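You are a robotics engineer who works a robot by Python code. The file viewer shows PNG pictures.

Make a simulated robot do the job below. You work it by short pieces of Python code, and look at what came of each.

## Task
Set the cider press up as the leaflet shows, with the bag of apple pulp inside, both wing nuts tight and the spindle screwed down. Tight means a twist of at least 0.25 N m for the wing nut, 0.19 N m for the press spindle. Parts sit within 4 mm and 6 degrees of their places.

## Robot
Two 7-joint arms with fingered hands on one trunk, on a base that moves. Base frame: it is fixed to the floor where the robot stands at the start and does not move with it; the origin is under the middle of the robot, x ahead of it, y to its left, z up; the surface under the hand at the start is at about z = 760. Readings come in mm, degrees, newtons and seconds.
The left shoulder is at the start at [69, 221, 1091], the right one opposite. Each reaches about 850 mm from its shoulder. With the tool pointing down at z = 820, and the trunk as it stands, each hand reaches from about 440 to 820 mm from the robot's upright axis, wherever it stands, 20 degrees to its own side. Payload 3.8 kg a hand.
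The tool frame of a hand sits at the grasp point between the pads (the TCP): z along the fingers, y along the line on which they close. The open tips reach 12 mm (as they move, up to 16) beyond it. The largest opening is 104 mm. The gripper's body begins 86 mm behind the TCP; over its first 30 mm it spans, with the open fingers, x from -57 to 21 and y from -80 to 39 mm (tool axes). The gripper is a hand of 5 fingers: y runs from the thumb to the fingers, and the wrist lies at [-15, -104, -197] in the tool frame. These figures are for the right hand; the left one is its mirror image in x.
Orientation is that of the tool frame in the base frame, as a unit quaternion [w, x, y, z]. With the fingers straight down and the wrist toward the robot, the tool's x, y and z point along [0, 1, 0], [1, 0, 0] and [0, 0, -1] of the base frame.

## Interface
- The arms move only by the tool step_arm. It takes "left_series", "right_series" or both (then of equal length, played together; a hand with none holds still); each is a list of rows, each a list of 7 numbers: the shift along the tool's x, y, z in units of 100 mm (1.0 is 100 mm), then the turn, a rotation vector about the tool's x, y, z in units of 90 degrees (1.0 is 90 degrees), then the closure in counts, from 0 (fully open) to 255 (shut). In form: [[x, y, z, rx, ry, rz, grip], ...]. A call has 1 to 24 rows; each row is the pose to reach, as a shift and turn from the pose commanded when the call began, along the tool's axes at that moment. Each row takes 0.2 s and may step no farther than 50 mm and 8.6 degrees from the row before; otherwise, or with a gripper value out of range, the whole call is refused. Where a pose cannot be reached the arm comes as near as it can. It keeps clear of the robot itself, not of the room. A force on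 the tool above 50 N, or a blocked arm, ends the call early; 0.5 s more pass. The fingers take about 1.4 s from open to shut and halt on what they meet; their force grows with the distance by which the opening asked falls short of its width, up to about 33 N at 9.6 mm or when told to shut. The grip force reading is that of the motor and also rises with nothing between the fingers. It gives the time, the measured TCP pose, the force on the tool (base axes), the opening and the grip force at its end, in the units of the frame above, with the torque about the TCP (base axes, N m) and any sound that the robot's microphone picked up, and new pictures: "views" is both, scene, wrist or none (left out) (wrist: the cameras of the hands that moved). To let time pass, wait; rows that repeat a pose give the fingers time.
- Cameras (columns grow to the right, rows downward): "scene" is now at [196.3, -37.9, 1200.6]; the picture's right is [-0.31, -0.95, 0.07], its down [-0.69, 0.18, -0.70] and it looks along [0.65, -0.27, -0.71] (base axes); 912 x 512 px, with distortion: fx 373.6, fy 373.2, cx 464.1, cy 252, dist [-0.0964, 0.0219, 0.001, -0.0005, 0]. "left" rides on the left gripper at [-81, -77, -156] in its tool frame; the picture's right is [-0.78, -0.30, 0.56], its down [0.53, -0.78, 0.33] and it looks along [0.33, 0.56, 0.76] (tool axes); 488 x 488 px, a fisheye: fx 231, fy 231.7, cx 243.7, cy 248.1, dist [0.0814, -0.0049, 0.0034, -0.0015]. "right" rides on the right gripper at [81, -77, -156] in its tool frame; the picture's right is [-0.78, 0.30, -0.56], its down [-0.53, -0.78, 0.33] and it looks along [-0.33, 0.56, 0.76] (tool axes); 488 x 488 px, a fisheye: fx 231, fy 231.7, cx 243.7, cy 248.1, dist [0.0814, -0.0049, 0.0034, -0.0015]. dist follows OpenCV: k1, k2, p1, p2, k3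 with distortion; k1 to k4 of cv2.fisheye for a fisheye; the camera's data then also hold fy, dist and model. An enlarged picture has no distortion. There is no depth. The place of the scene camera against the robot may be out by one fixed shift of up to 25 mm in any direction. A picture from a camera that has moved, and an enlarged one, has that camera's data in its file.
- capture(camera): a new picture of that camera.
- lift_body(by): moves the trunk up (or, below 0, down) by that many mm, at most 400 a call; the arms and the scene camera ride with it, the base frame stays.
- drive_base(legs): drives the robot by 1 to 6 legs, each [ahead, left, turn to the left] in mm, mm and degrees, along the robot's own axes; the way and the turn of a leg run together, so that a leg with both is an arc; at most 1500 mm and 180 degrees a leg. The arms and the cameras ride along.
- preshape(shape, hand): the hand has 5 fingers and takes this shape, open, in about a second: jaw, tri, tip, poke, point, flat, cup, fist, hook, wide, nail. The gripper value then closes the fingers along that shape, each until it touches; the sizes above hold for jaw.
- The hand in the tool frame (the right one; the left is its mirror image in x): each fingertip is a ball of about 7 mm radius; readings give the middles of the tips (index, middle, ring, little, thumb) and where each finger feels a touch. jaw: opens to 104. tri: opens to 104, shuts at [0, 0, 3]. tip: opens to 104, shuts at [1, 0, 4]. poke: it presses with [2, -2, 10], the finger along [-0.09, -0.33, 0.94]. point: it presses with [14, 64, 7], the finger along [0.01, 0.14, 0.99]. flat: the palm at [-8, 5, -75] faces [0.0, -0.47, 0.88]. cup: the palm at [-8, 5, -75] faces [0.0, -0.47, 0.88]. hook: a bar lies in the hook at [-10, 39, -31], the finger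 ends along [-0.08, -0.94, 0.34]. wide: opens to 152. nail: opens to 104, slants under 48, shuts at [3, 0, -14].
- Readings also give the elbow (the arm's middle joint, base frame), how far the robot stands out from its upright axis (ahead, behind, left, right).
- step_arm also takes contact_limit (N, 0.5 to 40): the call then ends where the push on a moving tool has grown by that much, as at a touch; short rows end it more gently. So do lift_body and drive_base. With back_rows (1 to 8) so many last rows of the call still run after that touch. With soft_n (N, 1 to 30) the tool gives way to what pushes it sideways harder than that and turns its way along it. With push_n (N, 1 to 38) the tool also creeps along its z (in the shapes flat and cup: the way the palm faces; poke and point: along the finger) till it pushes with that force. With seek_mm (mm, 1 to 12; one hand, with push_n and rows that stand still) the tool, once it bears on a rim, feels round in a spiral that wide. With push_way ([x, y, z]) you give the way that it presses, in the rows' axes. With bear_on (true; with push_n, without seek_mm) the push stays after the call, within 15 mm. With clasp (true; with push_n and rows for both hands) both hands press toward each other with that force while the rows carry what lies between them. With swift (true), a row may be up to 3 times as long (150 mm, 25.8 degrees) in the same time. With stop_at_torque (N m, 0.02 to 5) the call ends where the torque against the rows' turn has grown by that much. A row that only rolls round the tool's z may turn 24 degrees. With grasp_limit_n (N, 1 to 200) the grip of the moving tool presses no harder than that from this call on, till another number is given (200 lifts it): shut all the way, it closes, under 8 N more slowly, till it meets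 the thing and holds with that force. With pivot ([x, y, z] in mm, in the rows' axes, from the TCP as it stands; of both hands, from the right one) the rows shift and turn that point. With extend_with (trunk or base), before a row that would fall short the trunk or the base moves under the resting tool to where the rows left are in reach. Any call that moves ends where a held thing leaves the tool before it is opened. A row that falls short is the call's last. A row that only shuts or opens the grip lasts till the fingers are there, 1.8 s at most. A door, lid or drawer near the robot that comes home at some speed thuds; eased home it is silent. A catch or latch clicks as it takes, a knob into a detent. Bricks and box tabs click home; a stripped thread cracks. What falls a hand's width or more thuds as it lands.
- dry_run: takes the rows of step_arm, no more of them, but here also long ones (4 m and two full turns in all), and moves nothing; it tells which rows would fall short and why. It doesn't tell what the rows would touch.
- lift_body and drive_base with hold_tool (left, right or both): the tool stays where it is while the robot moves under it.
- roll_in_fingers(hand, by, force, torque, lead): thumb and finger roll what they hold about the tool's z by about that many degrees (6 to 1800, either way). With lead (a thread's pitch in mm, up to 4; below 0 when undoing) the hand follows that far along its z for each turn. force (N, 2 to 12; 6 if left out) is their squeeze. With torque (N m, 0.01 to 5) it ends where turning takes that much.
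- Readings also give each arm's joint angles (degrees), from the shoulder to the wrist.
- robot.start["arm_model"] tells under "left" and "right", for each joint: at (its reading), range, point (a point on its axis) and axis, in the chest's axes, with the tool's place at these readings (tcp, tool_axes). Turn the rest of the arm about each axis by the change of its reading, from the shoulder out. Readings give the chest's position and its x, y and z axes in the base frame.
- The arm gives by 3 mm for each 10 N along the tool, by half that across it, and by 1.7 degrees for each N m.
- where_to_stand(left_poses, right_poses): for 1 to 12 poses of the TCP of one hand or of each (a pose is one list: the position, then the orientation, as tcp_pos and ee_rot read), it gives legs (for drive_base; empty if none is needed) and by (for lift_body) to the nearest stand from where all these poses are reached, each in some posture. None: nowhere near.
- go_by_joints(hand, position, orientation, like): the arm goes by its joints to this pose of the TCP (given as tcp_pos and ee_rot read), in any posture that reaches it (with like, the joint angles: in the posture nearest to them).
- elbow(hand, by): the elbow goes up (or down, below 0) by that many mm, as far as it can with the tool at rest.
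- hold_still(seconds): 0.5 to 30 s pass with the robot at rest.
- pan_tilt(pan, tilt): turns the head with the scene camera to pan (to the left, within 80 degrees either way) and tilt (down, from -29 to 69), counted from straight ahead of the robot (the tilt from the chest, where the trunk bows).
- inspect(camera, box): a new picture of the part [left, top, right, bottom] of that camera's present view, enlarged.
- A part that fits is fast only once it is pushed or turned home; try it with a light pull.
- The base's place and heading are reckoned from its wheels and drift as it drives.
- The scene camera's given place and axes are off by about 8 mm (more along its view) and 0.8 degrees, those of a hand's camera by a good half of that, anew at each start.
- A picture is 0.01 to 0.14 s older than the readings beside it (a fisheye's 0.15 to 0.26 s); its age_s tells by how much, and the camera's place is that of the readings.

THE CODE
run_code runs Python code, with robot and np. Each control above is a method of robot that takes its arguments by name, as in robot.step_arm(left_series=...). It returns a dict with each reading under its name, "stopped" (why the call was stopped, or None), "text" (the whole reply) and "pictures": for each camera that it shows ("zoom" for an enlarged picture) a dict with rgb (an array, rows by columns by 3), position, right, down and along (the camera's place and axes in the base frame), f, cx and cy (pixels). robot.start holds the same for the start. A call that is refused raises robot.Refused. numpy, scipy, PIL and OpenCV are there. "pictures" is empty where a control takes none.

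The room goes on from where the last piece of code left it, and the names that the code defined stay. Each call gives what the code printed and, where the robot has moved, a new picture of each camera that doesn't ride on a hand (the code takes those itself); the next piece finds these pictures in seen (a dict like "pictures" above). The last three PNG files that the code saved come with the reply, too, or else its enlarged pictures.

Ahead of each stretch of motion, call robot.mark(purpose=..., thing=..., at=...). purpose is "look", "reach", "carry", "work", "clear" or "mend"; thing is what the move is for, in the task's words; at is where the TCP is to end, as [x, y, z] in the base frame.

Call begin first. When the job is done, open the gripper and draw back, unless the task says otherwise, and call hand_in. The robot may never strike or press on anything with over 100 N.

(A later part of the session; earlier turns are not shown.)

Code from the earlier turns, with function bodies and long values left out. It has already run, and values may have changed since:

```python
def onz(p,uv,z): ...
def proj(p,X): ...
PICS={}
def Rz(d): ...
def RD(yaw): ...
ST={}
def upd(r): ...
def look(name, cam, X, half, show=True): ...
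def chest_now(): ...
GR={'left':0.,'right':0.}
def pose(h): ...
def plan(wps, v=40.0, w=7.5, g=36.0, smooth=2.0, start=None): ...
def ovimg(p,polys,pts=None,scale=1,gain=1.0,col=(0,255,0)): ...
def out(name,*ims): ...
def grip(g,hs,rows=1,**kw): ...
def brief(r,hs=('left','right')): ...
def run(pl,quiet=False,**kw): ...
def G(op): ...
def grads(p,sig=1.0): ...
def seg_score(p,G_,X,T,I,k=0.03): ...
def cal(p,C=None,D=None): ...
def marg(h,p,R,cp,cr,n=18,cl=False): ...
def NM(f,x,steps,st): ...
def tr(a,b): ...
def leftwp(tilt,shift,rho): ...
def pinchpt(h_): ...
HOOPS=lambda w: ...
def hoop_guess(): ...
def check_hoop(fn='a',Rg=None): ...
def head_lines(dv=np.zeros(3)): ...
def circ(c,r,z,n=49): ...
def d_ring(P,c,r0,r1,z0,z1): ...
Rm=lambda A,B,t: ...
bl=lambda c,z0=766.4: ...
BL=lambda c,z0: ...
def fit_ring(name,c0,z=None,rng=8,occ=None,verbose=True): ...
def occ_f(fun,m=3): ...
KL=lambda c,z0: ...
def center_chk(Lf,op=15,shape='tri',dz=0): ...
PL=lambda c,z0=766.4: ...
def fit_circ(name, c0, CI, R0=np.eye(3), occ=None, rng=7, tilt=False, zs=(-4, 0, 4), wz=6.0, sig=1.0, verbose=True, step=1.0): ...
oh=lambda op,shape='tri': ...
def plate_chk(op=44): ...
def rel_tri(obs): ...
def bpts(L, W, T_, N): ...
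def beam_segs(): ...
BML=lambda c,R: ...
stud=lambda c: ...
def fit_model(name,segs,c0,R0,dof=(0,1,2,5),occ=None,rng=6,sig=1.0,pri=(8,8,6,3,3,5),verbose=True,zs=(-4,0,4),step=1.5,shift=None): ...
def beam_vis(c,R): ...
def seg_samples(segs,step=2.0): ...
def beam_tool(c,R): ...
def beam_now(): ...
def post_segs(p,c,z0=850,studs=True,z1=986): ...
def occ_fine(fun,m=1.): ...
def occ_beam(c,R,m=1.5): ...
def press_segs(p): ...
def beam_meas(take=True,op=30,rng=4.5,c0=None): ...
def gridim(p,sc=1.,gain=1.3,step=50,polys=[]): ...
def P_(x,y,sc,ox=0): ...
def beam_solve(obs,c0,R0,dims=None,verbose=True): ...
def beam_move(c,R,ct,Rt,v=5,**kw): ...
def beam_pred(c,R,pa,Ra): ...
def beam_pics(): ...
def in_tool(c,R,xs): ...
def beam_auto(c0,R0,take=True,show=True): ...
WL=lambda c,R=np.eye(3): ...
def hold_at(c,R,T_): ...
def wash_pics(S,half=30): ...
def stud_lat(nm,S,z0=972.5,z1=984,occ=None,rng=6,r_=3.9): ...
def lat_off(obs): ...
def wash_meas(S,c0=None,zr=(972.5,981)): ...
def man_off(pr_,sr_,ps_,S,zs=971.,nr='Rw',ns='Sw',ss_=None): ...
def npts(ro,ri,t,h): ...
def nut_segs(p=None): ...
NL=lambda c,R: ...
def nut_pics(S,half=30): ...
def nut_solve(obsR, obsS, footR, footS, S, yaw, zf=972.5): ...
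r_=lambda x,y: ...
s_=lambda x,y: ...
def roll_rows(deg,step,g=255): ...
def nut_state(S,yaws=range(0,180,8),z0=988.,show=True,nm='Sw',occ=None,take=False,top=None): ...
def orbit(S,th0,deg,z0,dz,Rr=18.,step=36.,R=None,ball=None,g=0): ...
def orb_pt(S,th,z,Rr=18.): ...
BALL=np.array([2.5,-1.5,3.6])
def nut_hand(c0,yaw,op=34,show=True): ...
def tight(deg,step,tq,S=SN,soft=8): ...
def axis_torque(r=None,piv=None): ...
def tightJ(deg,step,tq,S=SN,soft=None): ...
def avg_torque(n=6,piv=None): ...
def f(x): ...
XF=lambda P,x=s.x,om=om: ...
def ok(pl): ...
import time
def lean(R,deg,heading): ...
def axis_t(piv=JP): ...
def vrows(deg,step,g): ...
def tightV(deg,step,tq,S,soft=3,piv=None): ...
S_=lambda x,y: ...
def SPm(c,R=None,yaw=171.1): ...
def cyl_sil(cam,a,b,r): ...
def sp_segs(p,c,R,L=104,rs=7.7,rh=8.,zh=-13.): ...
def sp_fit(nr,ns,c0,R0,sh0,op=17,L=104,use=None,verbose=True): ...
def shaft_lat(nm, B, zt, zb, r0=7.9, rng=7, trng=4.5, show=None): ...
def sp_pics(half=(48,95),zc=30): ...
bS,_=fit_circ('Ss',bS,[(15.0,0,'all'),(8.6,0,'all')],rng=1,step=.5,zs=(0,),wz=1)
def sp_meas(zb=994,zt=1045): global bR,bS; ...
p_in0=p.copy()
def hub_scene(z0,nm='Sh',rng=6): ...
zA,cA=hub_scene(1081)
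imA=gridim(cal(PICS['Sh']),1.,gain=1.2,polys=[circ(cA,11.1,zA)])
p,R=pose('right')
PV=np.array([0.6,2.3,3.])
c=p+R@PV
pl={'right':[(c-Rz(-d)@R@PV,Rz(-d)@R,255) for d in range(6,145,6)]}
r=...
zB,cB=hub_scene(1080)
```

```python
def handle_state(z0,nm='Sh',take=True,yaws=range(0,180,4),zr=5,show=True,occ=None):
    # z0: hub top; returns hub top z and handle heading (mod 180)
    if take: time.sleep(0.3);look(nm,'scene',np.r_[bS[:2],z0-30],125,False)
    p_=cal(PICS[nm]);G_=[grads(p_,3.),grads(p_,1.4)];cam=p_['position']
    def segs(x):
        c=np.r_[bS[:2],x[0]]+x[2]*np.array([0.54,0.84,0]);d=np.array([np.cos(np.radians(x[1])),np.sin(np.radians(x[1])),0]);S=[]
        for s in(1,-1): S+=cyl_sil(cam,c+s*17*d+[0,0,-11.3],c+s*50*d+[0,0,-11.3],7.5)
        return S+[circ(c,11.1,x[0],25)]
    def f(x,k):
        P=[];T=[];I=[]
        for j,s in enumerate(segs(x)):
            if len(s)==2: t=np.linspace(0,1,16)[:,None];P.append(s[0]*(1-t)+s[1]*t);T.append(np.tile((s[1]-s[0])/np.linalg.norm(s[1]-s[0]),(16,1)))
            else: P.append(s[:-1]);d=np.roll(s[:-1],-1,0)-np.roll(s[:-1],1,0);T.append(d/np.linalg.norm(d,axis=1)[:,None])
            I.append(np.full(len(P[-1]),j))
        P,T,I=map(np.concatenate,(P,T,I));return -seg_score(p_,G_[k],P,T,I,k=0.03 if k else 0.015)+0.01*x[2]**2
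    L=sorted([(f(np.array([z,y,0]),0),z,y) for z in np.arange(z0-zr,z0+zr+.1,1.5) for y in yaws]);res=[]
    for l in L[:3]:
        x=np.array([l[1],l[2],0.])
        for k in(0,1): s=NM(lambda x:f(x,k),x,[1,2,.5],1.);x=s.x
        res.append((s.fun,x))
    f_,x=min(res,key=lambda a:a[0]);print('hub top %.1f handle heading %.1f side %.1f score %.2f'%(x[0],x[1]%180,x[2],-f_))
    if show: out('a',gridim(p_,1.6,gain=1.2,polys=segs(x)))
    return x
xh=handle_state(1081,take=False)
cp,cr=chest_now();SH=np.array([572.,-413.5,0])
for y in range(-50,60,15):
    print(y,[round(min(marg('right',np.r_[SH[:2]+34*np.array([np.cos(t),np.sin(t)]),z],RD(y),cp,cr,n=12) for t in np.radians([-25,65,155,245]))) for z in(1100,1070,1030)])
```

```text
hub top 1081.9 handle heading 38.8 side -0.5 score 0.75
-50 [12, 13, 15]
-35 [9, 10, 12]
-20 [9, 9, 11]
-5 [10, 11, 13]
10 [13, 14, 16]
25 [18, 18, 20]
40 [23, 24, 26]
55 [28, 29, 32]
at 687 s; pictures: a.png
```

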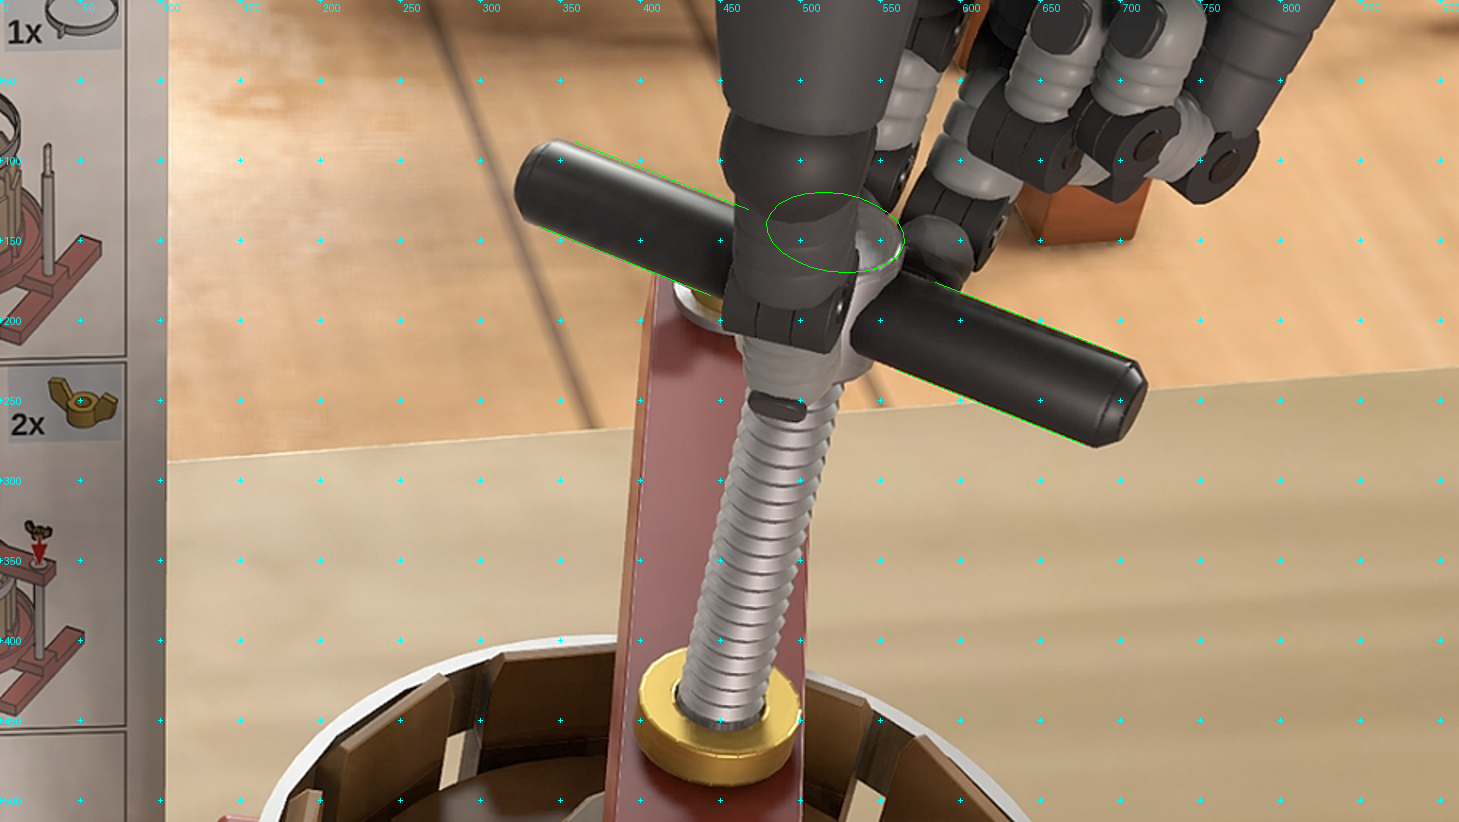

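```python
p,R=pose('right');SH=p+R@PV;print(SH);SH[2]=0
RK=RD(35);RC=33.;TH=82.
zh=p[2]+6.8-11.3   # handle middle, hand frame
tg=orb_pt(SH,TH,zh+32,RC)
robot.mark(purpose='reach',thing='press spindle handle',at=[float(x) for x in orb_pt(SH,TH,zh-4,RC)])
r=grip(G(42),['right'])
p,R=pose('right')
pl=plan([{'right':(p+[0,0,26],R,None),'v':12},{'right':(tg,RK,None)}],v=20,w=8,smooth=1.5)
if ok(pl): r=run(pl)
r=upd(robot.preshape(shape='poke',hand='right'));GR['right']=0.
brief(r,['right']);print(ST['right_fingertips'])
xh=handle_state(1081.5)
```

```text
[ 571.92 -414.47 1066.35]
t=688.7 stopped=None
 right: [ 569.7 -413.3 1069.2] yaw -51.2 z[ 0.03  0.02 -1.  ] F[-0.1, -1.1, -0.4] T[0.01, 0.01, -0.01] open 42.1 gf 0.0 q[ -17   51   27  126   21 -109   79] elb[ 240 -527 1148]
 {'left_mean force': [-0.02, -0.12, 0.02], 'right_mean force': [-0.35, -0.18, -0.17]}
15 rows; every row is in reach
right fingertips at the last pose, as now bent (base frame): [[600.0, -360.0, 1097.0], [610.0, -374.0, 1097.0], [591.0, -407.0, 1158.0], [596.0, -417.0, 1164.0], [558.0, -399.0, 1098.0]]
t=692.2 stopped=None
 right: [ 581.4 -383.7 1101.8] yaw 35.1 z[ 0.  0. -1.] F[0.0, 0.4, -0.2] T[0.0, 0.05, 0.02] open 42.1 gf 0.0 q[-25  51  48 116  71 -80 -11] elb[ 221 -547 1162]
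t=693.8 stopped=None
 right: [ 581.4 -383.7 1101.5] yaw 35.0 z[ 0.    0.01 -1.  ] F[0.0, -0.8, 0.1] T[0.01, 0.0, -0.02] open 0.1 gf 0.1 q[-25  51  48 116  71 -80 -11] elb[ 219 -546 1160]
[[1.3, 3.8, 4.2], [-9.4, -3.8, -42.4], [-24.8, -7.2, -49.0], [-37.5, -9.7, -57.4], [12.2, 0.0, -38.0]]
hub top 1081.9 handle heading 37.5 side -0.0 score 0.81
at 694 s; pictures: scene, a.png
```

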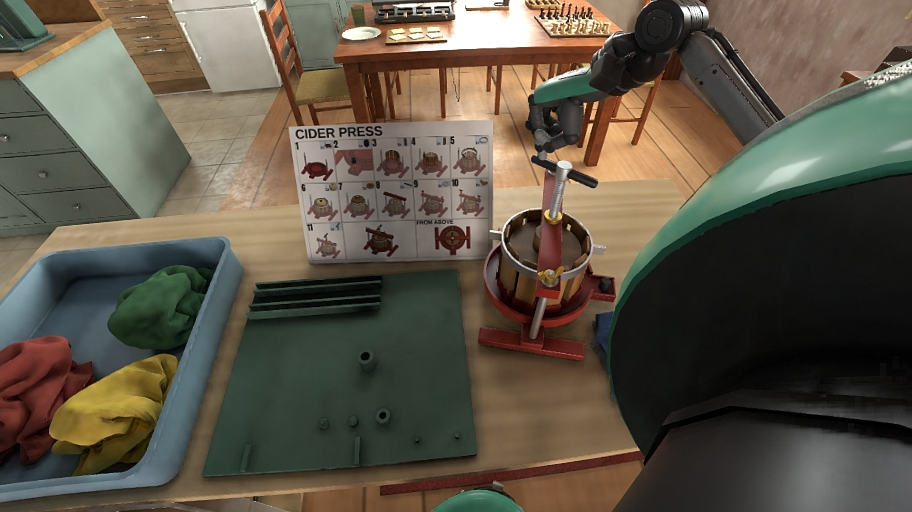

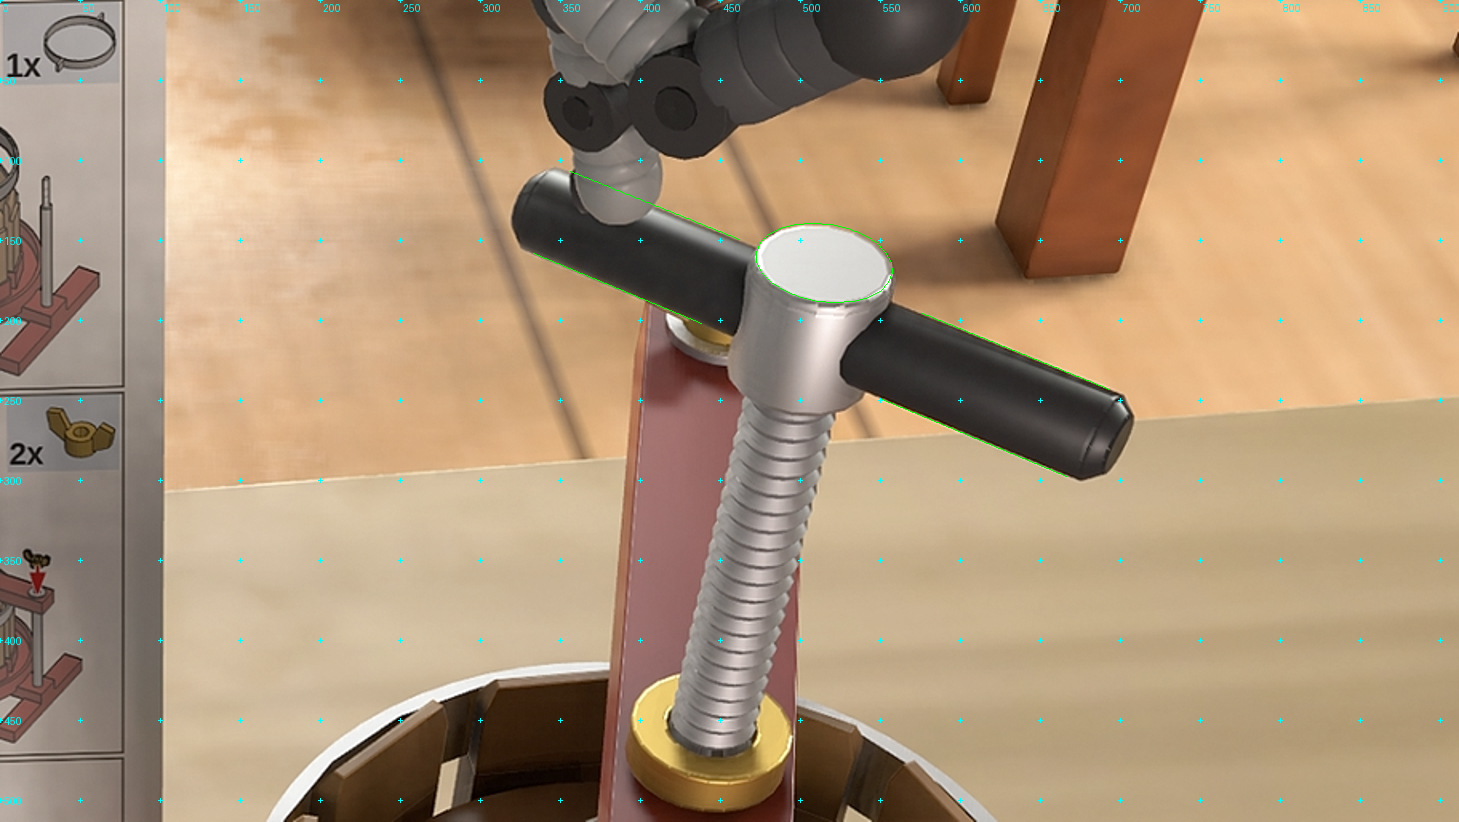

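```python
p,R=pose('right');b=p+R@np.array([2.2,1.,3.6]);pc=cal(PICS['Sh'])
for dz in (0,2,4,6):
    q=onz(pc,P_(619,186,1.6),b[2]+dz);print(dz,np.round(q,1),'rel axis',np.round(q-bS,1)[:2],'reading rel SH',np.round(b-SH,1)[:2])
d=np.linalg.norm(q-pc['position']);print(7*pc['f']/d*1.6)
```

```text
0 [ 582.7 -368.5 1097.9] rel axis [ 7.7 35.9] reading rel SH [ 9.1 33.2]
2 [ 580.  -367.  1099.9] rel axis [ 5.  37.3] reading rel SH [ 9.1 33.2]
4 [ 577.3 -365.6 1101.9] rel axis [ 2.3 38.8] reading rel SH [ 9.1 33.2]
6 [ 574.6 -364.1 1103.9] rel axis [-0.3 40.2] reading rel SH [ 9.1 33.2]
41.86261509418235
at 694 s; pictures: none, as the robot has not moved
```

```python
SH=SH+[2.5,-3,0];RC=35.;zc=1063.5
pl=plan([{'right':(orb_pt(SH,TH,zc,RC),RK,0)}],v=12,smooth=1)
if ok(pl): r=run(pl,quiet=True)
robot.mark(purpose='work',thing='press spindle',at=[float(x) for x in orb_pt(SH,TH-560,zc-10.5,RC)])
pl={'right':orbit(SH,TH,560,zc,-10.5,Rr=RC,step=28)}
if not r['stopped'] and ok(pl): r=run(pl);TH-=560;zc-=10.5
print(TH%360,ST['right_fingertips'][0],r.get('heard'))
xh=handle_state(1071.5,zr=6)
```

```text
4 rows; every row is in reach
right fingertips at the last pose, as now bent (base frame): [[584.0, -379.0, 1062.0], [584.0, -393.0, 1108.0], [591.0, -407.0, 1115.0], [597.0, -419.0, 1123.0], [576.0, -373.0, 1103.0]]
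20 rows; every row is in reach
right fingertips at the last pose, as now bent (base frame): [[559.0, -446.0, 1055.0], [562.0, -458.0, 1105.0], [568.0, -473.0, 1113.0], [574.0, -484.0, 1119.0], [553.0, -445.0, 1099.0]]
t=699.6 stopped=None
 right: [ 559.4 -448.6 1059.3] yaw 35.0 z[ 0.  0. -1.] F[0.8, -0.4, 1.5] T[0.01, 0.02, 0.01] open 0.1 gf 0.1 q[-30  41  56 113  72 -81 -25] elb[ 173 -536 1134]
242.0 [2.8, -5.0, 1.0] None
hub top 1069.9 handle heading 40.4 side -0.1 score 0.82
at 700 s; pictures: scene, a.png
```

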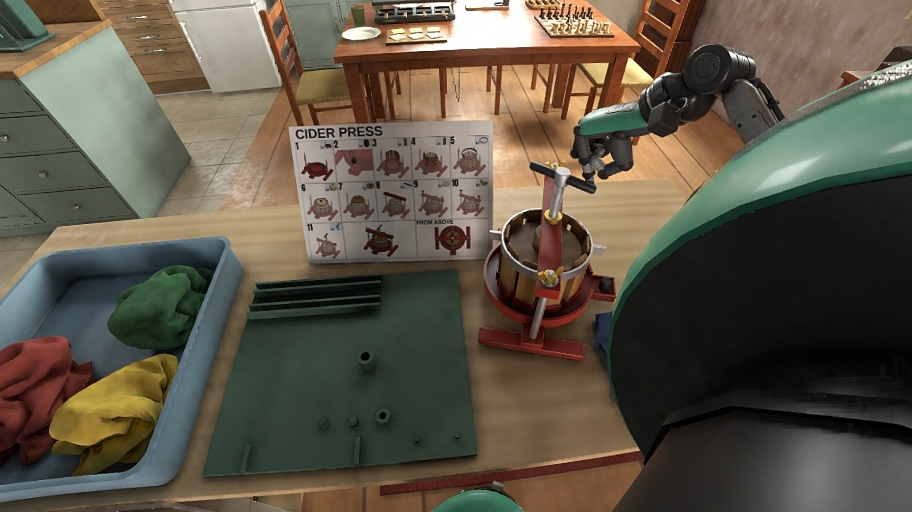

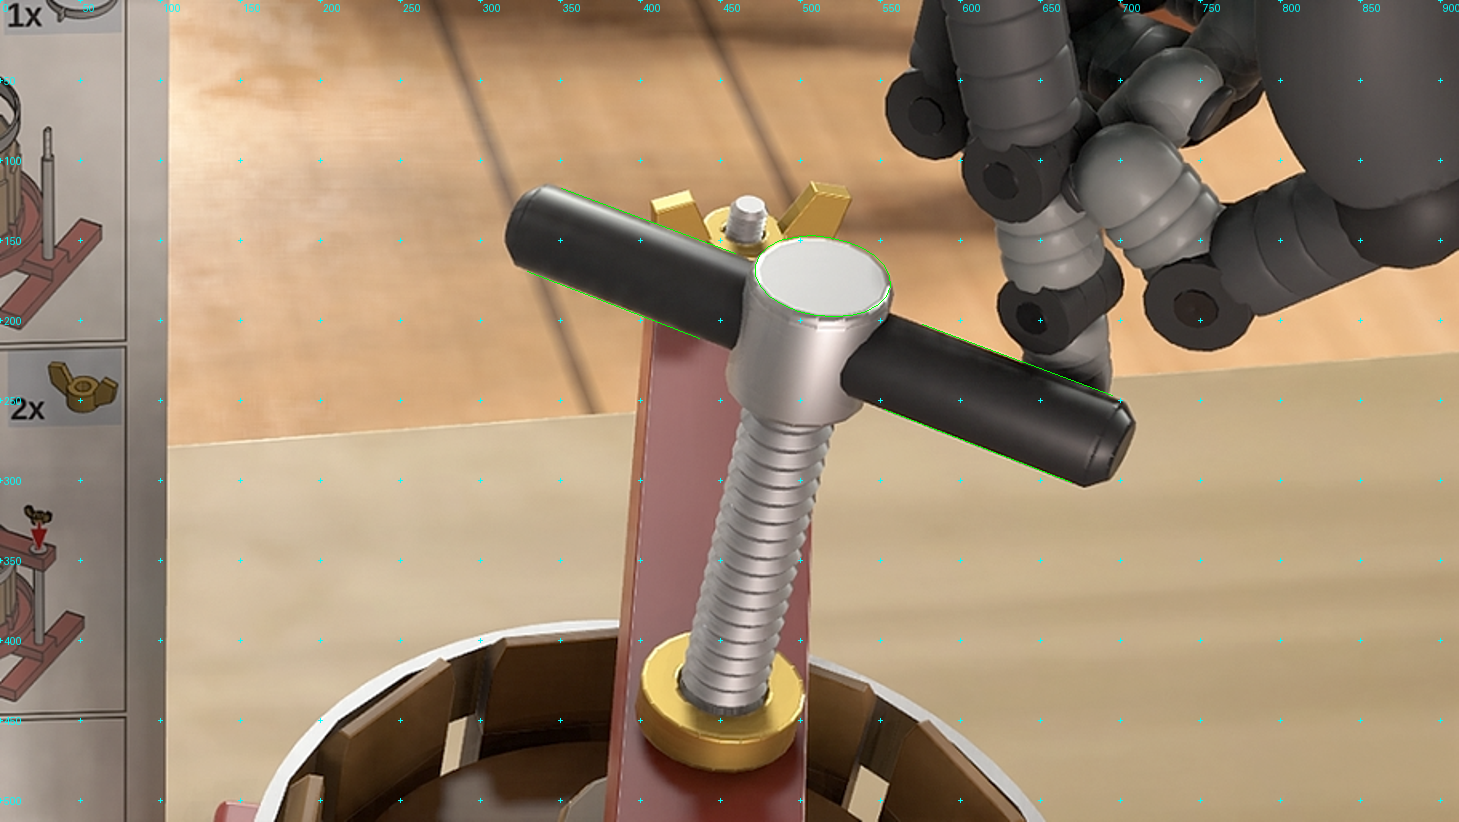

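```python
zc-=1.5
pts=orbit(SH,TH,720,zc-3,-16,Rr=RC,step=30)
pts[0]=(pts[0][0]+[0,0,1.5],RK,0)
robot.mark(purpose='work',thing='press spindle',at=[float(x) for x in pts[-1][0]])
pl={'right':pts}
if ok(pl): r=run(pl);TH-=720;zc-=19
print(TH%360,zc,ST['right_fingertips'][0],r.get('heard'))
xh=handle_state(1054,zr=5)
```

```text
24 rows; every row is in reach
right fingertips at the last pose, as now bent (base frame): [[555.0, -450.0, 1034.0], [563.0, -459.0, 1082.0], [570.0, -473.0, 1090.0], [575.0, -484.0, 1096.0], [554.0, -447.0, 1076.0]]
t=704.9 stopped=None
 right: [ 560.2 -449.9 1034.9] yaw 35.1 z[ 0.   -0.01 -1.  ] F[0.1, 0.1, 0.6] T[0.03, 0.01, -0.05] open 0.1 gf 0.0 q[-30  40  53 111  69 -78 -27] elb[ 169 -531 1128]
 {'right_touch': [[6.1, 10.2, -16.4], None, None, None, None]}
242.0 1032.5 [1.9, 1.0, 3.6] None
hub top 1054.0 handle heading 47.9 side 0.2 score 0.85
at 705 s; pictures: scene, a.png
```

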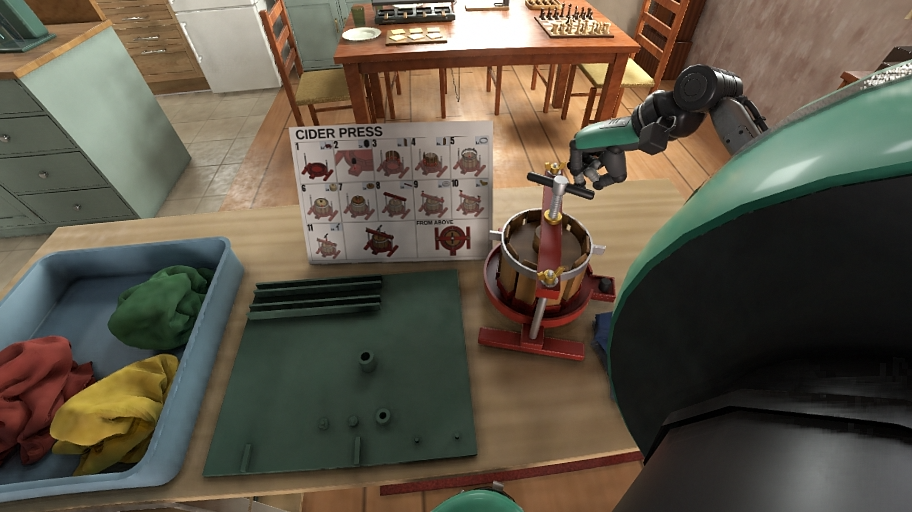

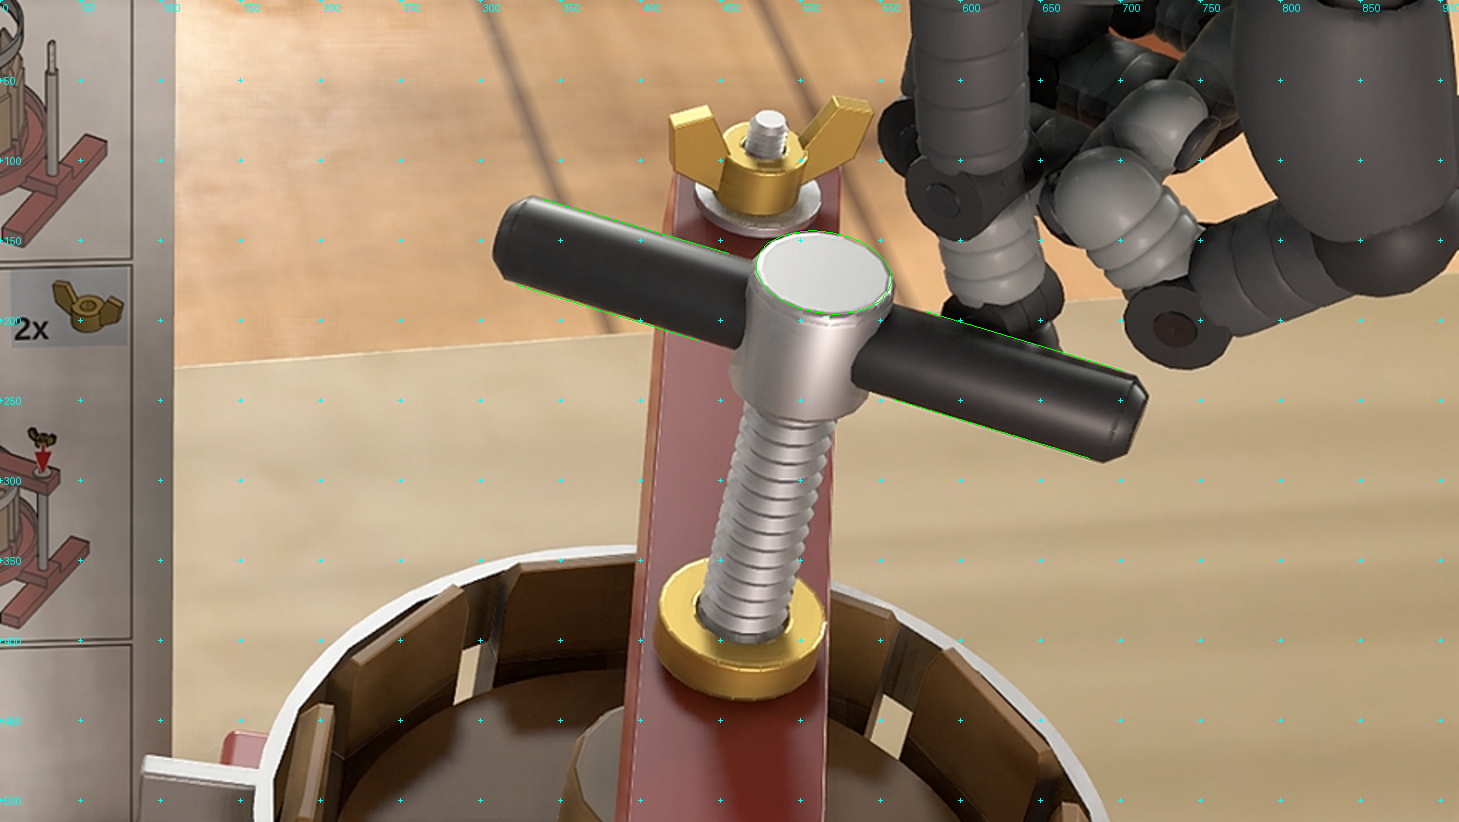

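```python
RC=38.;zc+=2
pts=orbit(SH,TH,360,zc,-8,Rr=RC,step=15)
robot.mark(purpose='work',thing='press spindle',at=[float(x) for x in pts[-1][0]])
pl={'right':pts}
if ok(pl): r=run(pl,contact_limit=5)
def fin_state(r):
    p,R=pose('right');b=p+R@BALL;th=np.degrees(np.arctan2(*(b-SH)[1::-1]))%360
    F=np.array(r.get('right_mean force',ST['right_force']));d=(p-SH)/1000
    tq=ST['right_ft_torque'][2]+d[0]*F[1]-d[1]*F[0]
    print('finger at %.0f r %.1f z %.1f'%(th,np.linalg.norm((b-SH)[:2]),b[2]),'F',F,'axis torque %.2f'%tq,ST['right_fingertips'][0],r.get('right_touch'),r.get('heard'));return th
th=fin_state(r)
xh=handle_state(1049,zr=5)
```

```text
24 rows; every row is in reach
right fingertips at the last pose, as now bent (base frame): [[560.0, -449.0, 1027.0], [562.0, -461.0, 1077.0], [569.0, -476.0, 1085.0], [574.0, -487.0, 1091.0], [554.0, -448.0, 1071.0]]
t=707.0 stopped=stopped in row 4 (right hand): the force on the tool changed by as much as was asked; the commanded pose now lies on the row's line, as far along as the tool got
 right: [ 540.5 -432.  1037.5] yaw 35.0 z[-0.01  0.   -1.  ] F[-1.0, -1.4, 2.1] T[0.05, 0.0, -0.02] open 0.1 gf 0.0 q[-32  37  54 117  69 -80 -24] elb[ 159 -526 1123]
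 {'right_touch': [[8.9, 6.8, -10.0], None, None, None, None]}
finger at 200 r 39.0 z 1033.9 F [-1.  -1.4  2.1] axis torque 0.01 [3.3, -5.3, 0.5] [[8.9, 6.8, -10.0], None, None, None, None] None
hub top 1053.2 handle heading 2.2 side -0.0 score 0.75
at 707 s; pictures: scene, a.png
```

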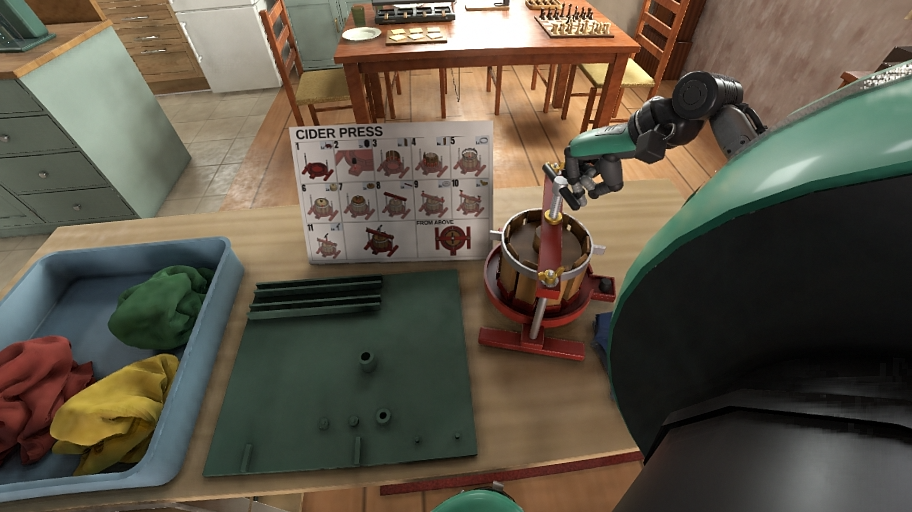

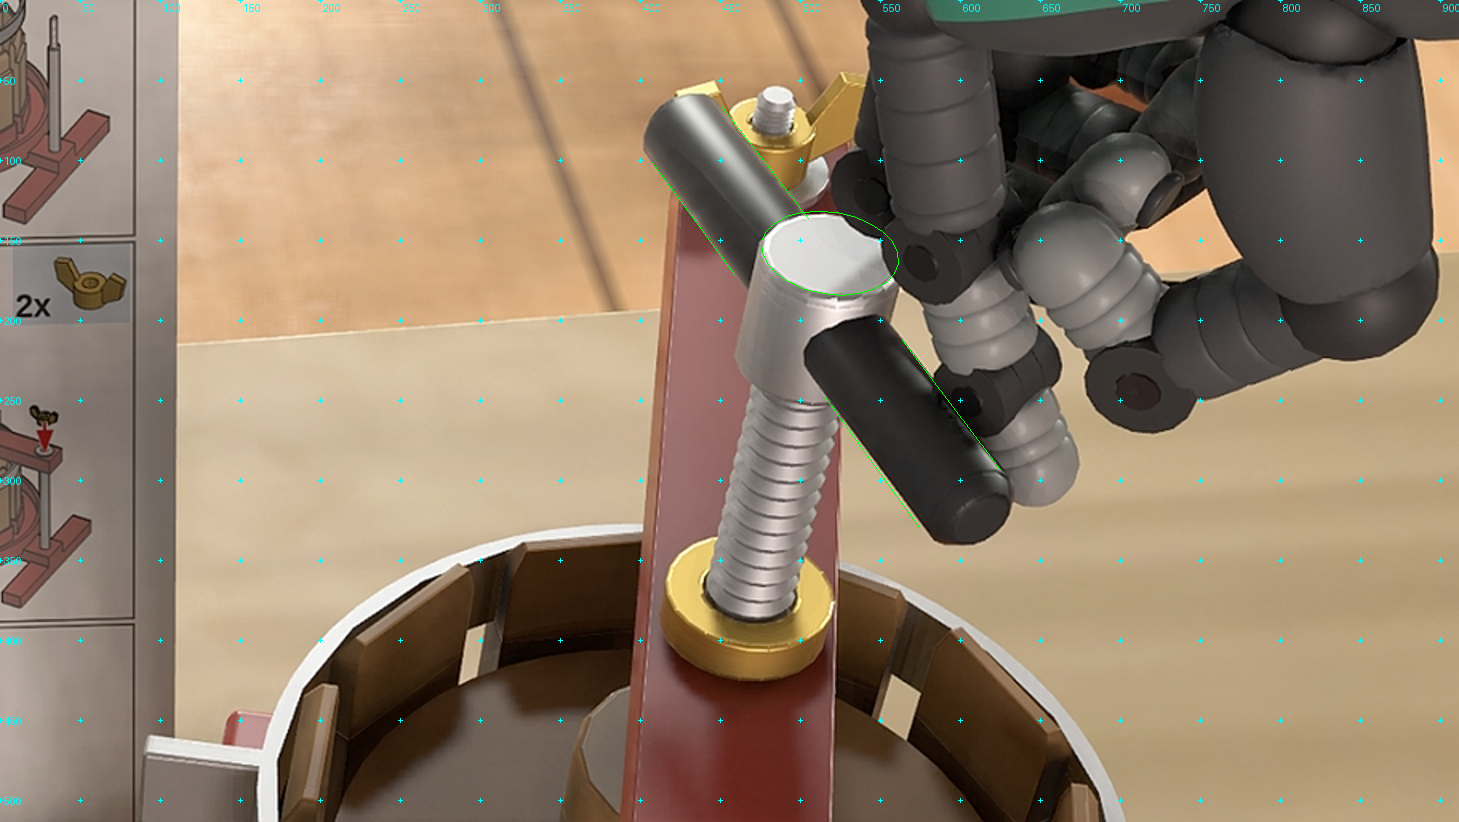

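```python
TH=th;zc=1037.5
pts=orbit(SH,TH,360,zc,-8,Rr=RC,step=15)
pl={'right':pts}
robot.mark(purpose='work',thing='press spindle',at=[float(x) for x in pts[-1][0]])
if ok(pl): r=run(pl,contact_limit=6)
th=fin_state(r)
xh=handle_state(1049,zr=5)
```

```text
24 rows; every row is in reach
right fingertips at the last pose, as now bent (base frame): [[537.0, -432.0, 1031.0], [545.0, -441.0, 1079.0], [551.0, -456.0, 1087.0], [557.0, -466.0, 1094.0], [537.0, -428.0, 1073.0]]
t=707.9 stopped=stopped in row 1 (right hand): the force on the tool changed by as much as was asked; the commanded pose now lies on the row's line, as far along as the tool got
 right: [ 540.  -431.7 1037.5] yaw 34.8 z[-0.01  0.   -1.  ] F[-1.7, -3.4, 1.1] T[0.07, -0.01, 0.04] open 0.1 gf 0.2 q[-32  37  54 117  68 -79 -24] elb[ 155 -528 1124]
 {'right_touch': [[9.4, 8.0, -9.2], None, None, None, None]}
finger at 199 r 39.3 z 1033.9 F [-1.7 -3.4  1.1] axis torque 0.13 [2.5, -2.1, 1.7] [[9.4, 8.0, -9.2], None, None, None, None] None
hub top 1053.2 handle heading 0.1 side 0.1 score 0.74
at 708 s; pictures: scene, a.png
```

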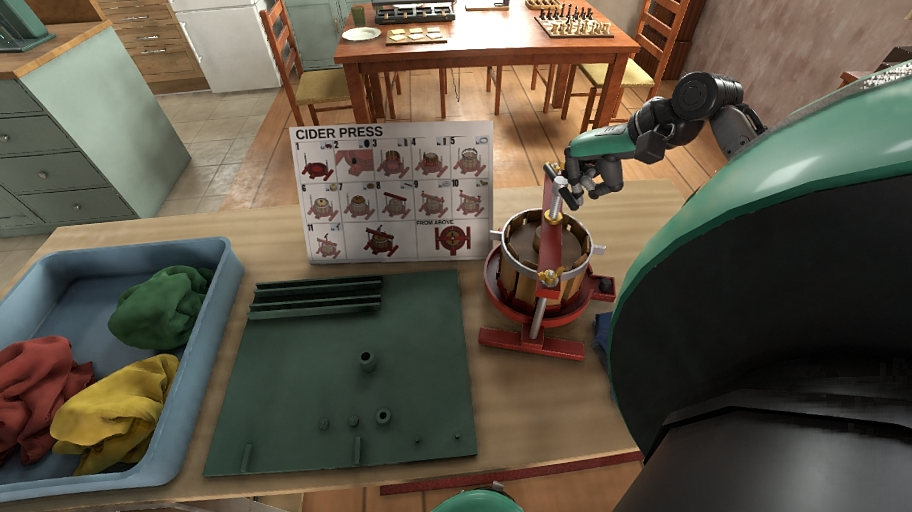

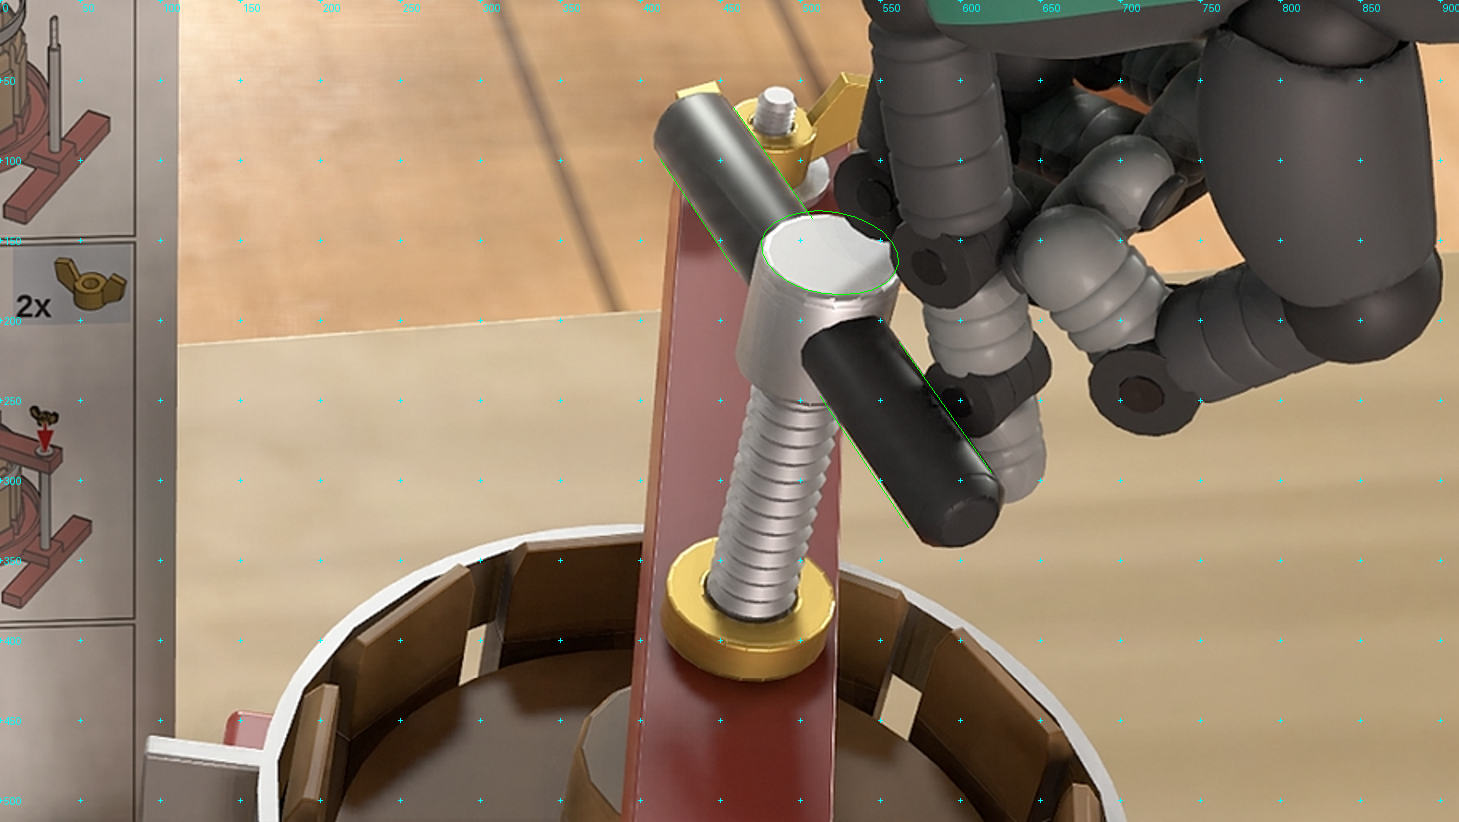

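```python
p,R=pose('right');way=R.T@np.array([0.03,1,0.]);way/=np.linalg.norm(way)
robot.mark(purpose='work',thing='press spindle',at=[float(x) for x in p+[0,8,0]])
r=upd(robot.step_arm(right_series=[[0,0,0,0,0,0,0]]*12,push_n=9,push_way=[float(x) for x in way],views='none'));brief(r,['right'])
th=fin_state(r)
xh=handle_state(1053,zr=2)
```

```text
t=710.5 stopped=None
 right: [ 540.  -429.4 1038.4] yaw 34.7 z[-0.01  0.01 -1.  ] F[-0.7, -8.2, 2.4] T[0.1, -0.03, -0.05] open 0.1 gf 0.1 q[-32  37  53 118  68 -79 -24] elb[ 156 -526 1126]
 {'left_mean force': [-0.21, 0.1, -0.01], 'right_mean force': [-1.21, -7.58, 3.17], 'right_touch': [[8.6, 7.4, -9.2], None, None, None, None]}
finger at 196 r 38.6 z 1034.8 F [-1.21 -7.58  3.17] axis torque 0.20 [2.0, -0.1, 3.8] [[8.6, 7.4, -9.2], None, None, None, None] None
hub top 1052.5 handle heading 178.8 side -0.1 score 0.73
at 711 s; pictures: scene, a.png
```

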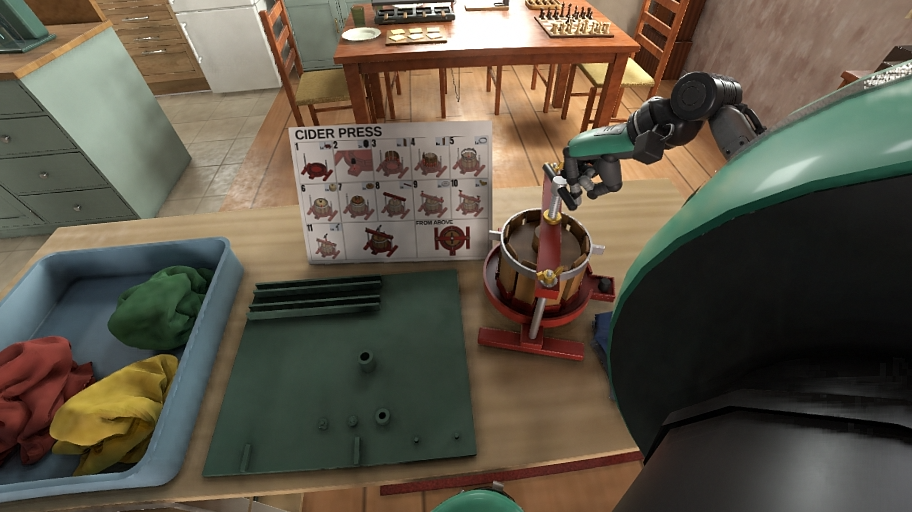

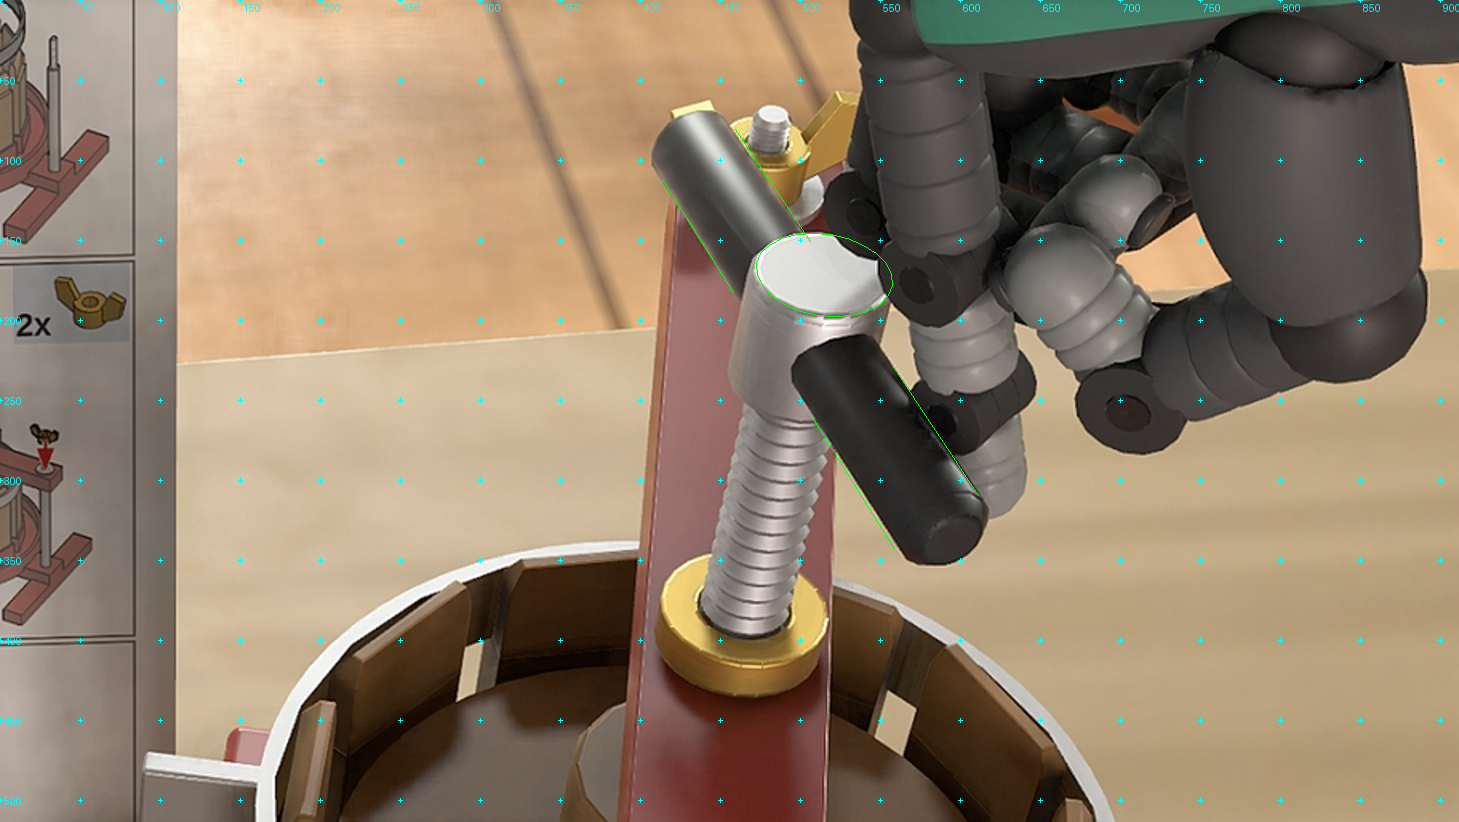

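```python
pc=cal(PICS['Sh']);d=np.array([np.cos(np.radians(xh[1])),np.sin(np.radians(xh[1])),0]);d=d if d[0]<0 else -d
n=np.array([-d[1],d[0],0]);n=n if n[1]<0 else -n
for r_k in (20,25,30,35,40,45,50):
    X=np.r_[bS[:2],xh[0]-11.3]+r_k*d+7*n+[0,0,2.5];print(r_k,np.round((proj(pc,X)[0]+.5)*1.6))
p,R=pose('right');print('touch',p+R@np.array(r['right_touch'][0]),SH)
a=look('Sz','scene',np.r_[bS[:2],1043]+30*d,45,False)
out('a',ovimg(cal(a),[],pts=np.array([np.r_[bS[:2],xh[0]-11.3]+r_k*d+7*n+[0,0,2.5] for r_k in(20,30,40,50)]),scale=1.5,gain=2.))
```

```text
20 [902. 386.]
25 [915. 405.]
30 [928. 424.]
35 [941. 444.]
40 [954. 464.]
45 [967. 484.]
50 [981. 504.]
touch [ 541.24 -418.17 1047.65] [ 574.42 -417.47    0.  ]
at 711 s; pictures: a.png
```

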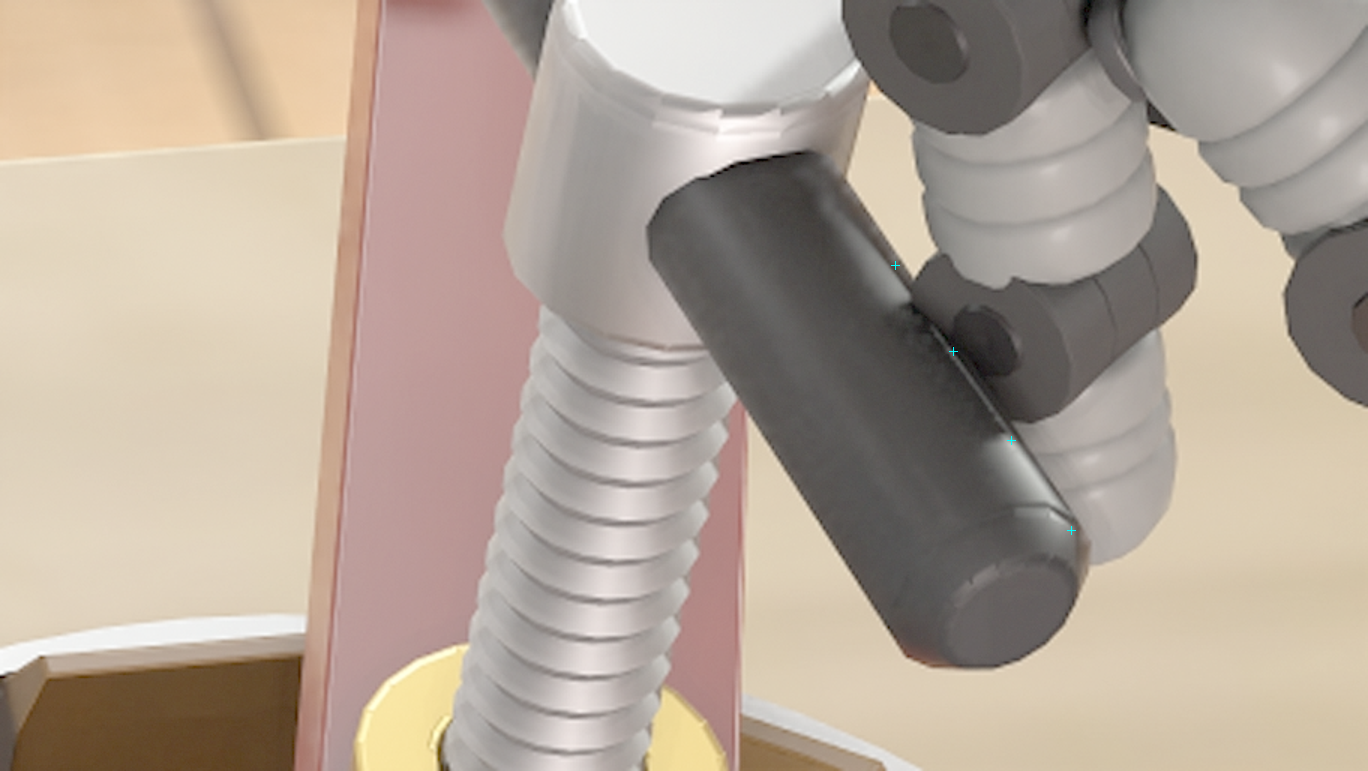

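```python
p,R=pose('right')
robot.mark(purpose='work',thing='press spindle',at=[float(x) for x in p+[-15,5,0]])
pl=plan([{'right':(p+[-2,-6,0],R,0)},{'right':(p+[-13,-6,-0.5],R,0)},{'right':(p+[-15,-3,-0.5],R,0)}],v=6,smooth=1)
if ok(pl): r=run(pl)
p,R=pose('right');way=R.T@np.array([0.03,1,0.]);way/=np.linalg.norm(way)
xh0=handle_state(1053,zr=2,show=False)
r=upd(robot.step_arm(right_series=[[0,0,0,0,0,0,0]]*12,push_n=8.5,push_way=[float(x) for x in way],views='none'));brief(r,['right'])
th=fin_state(r)
xh=handle_state(1053,zr=2)
```

```text
5 rows; every row is in reach
right fingertips at the last pose, as now bent (base frame): [[525.0, -428.0, 1033.0], [528.0, -439.0, 1083.0], [535.0, -454.0, 1091.0], [540.0, -465.0, 1097.0], [520.0, -426.0, 1077.0]]
t=712.0 stopped=None
 right: [ 528.3 -433.  1038.3] yaw 34.5 z[-0.    0.01 -1.  ] F[3.8, -7.3, 2.6] T[0.06, -0.01, -0.12] open 0.1 gf 0.1 q[-33  34  55 120  68 -80 -24] elb[ 142 -523 1120]
 {'right_touch': [[8.6, 16.5, -8.4], None, None, None, None]}
hub top 1052.7 handle heading 178.3 side 0.3 score 0.78
t=714.7 stopped=None
 right: [ 526.1 -426.8 1038.4] yaw 34.7 z[-0.01  0.01 -1.  ] F[0.8, -6.5, 4.3] T[0.09, 0.02, 0.0] open 0.1 gf 0.1 q[-33  34  55 121  68 -80 -24] elb[ 142 -523 1120]
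 {'left_mean force': [-0.08, 0.02, 0.11], 'right_mean force': [1.83, -5.33, 2.04], 'right_touch': [[9.1, 7.4, -8.6], None, None, None, None]}
finger at 189 r 51.6 z 1034.8 F [ 1.83 -5.33  2.04] axis torque 0.27 [2.9, -5.2, 1.6] [[9.1, 7.4, -8.6], None, None, None, None] None
hub top 1053.0 handle heading 177.4 side 0.4 score 0.75
at 715 s; pictures: scene, a.png
```

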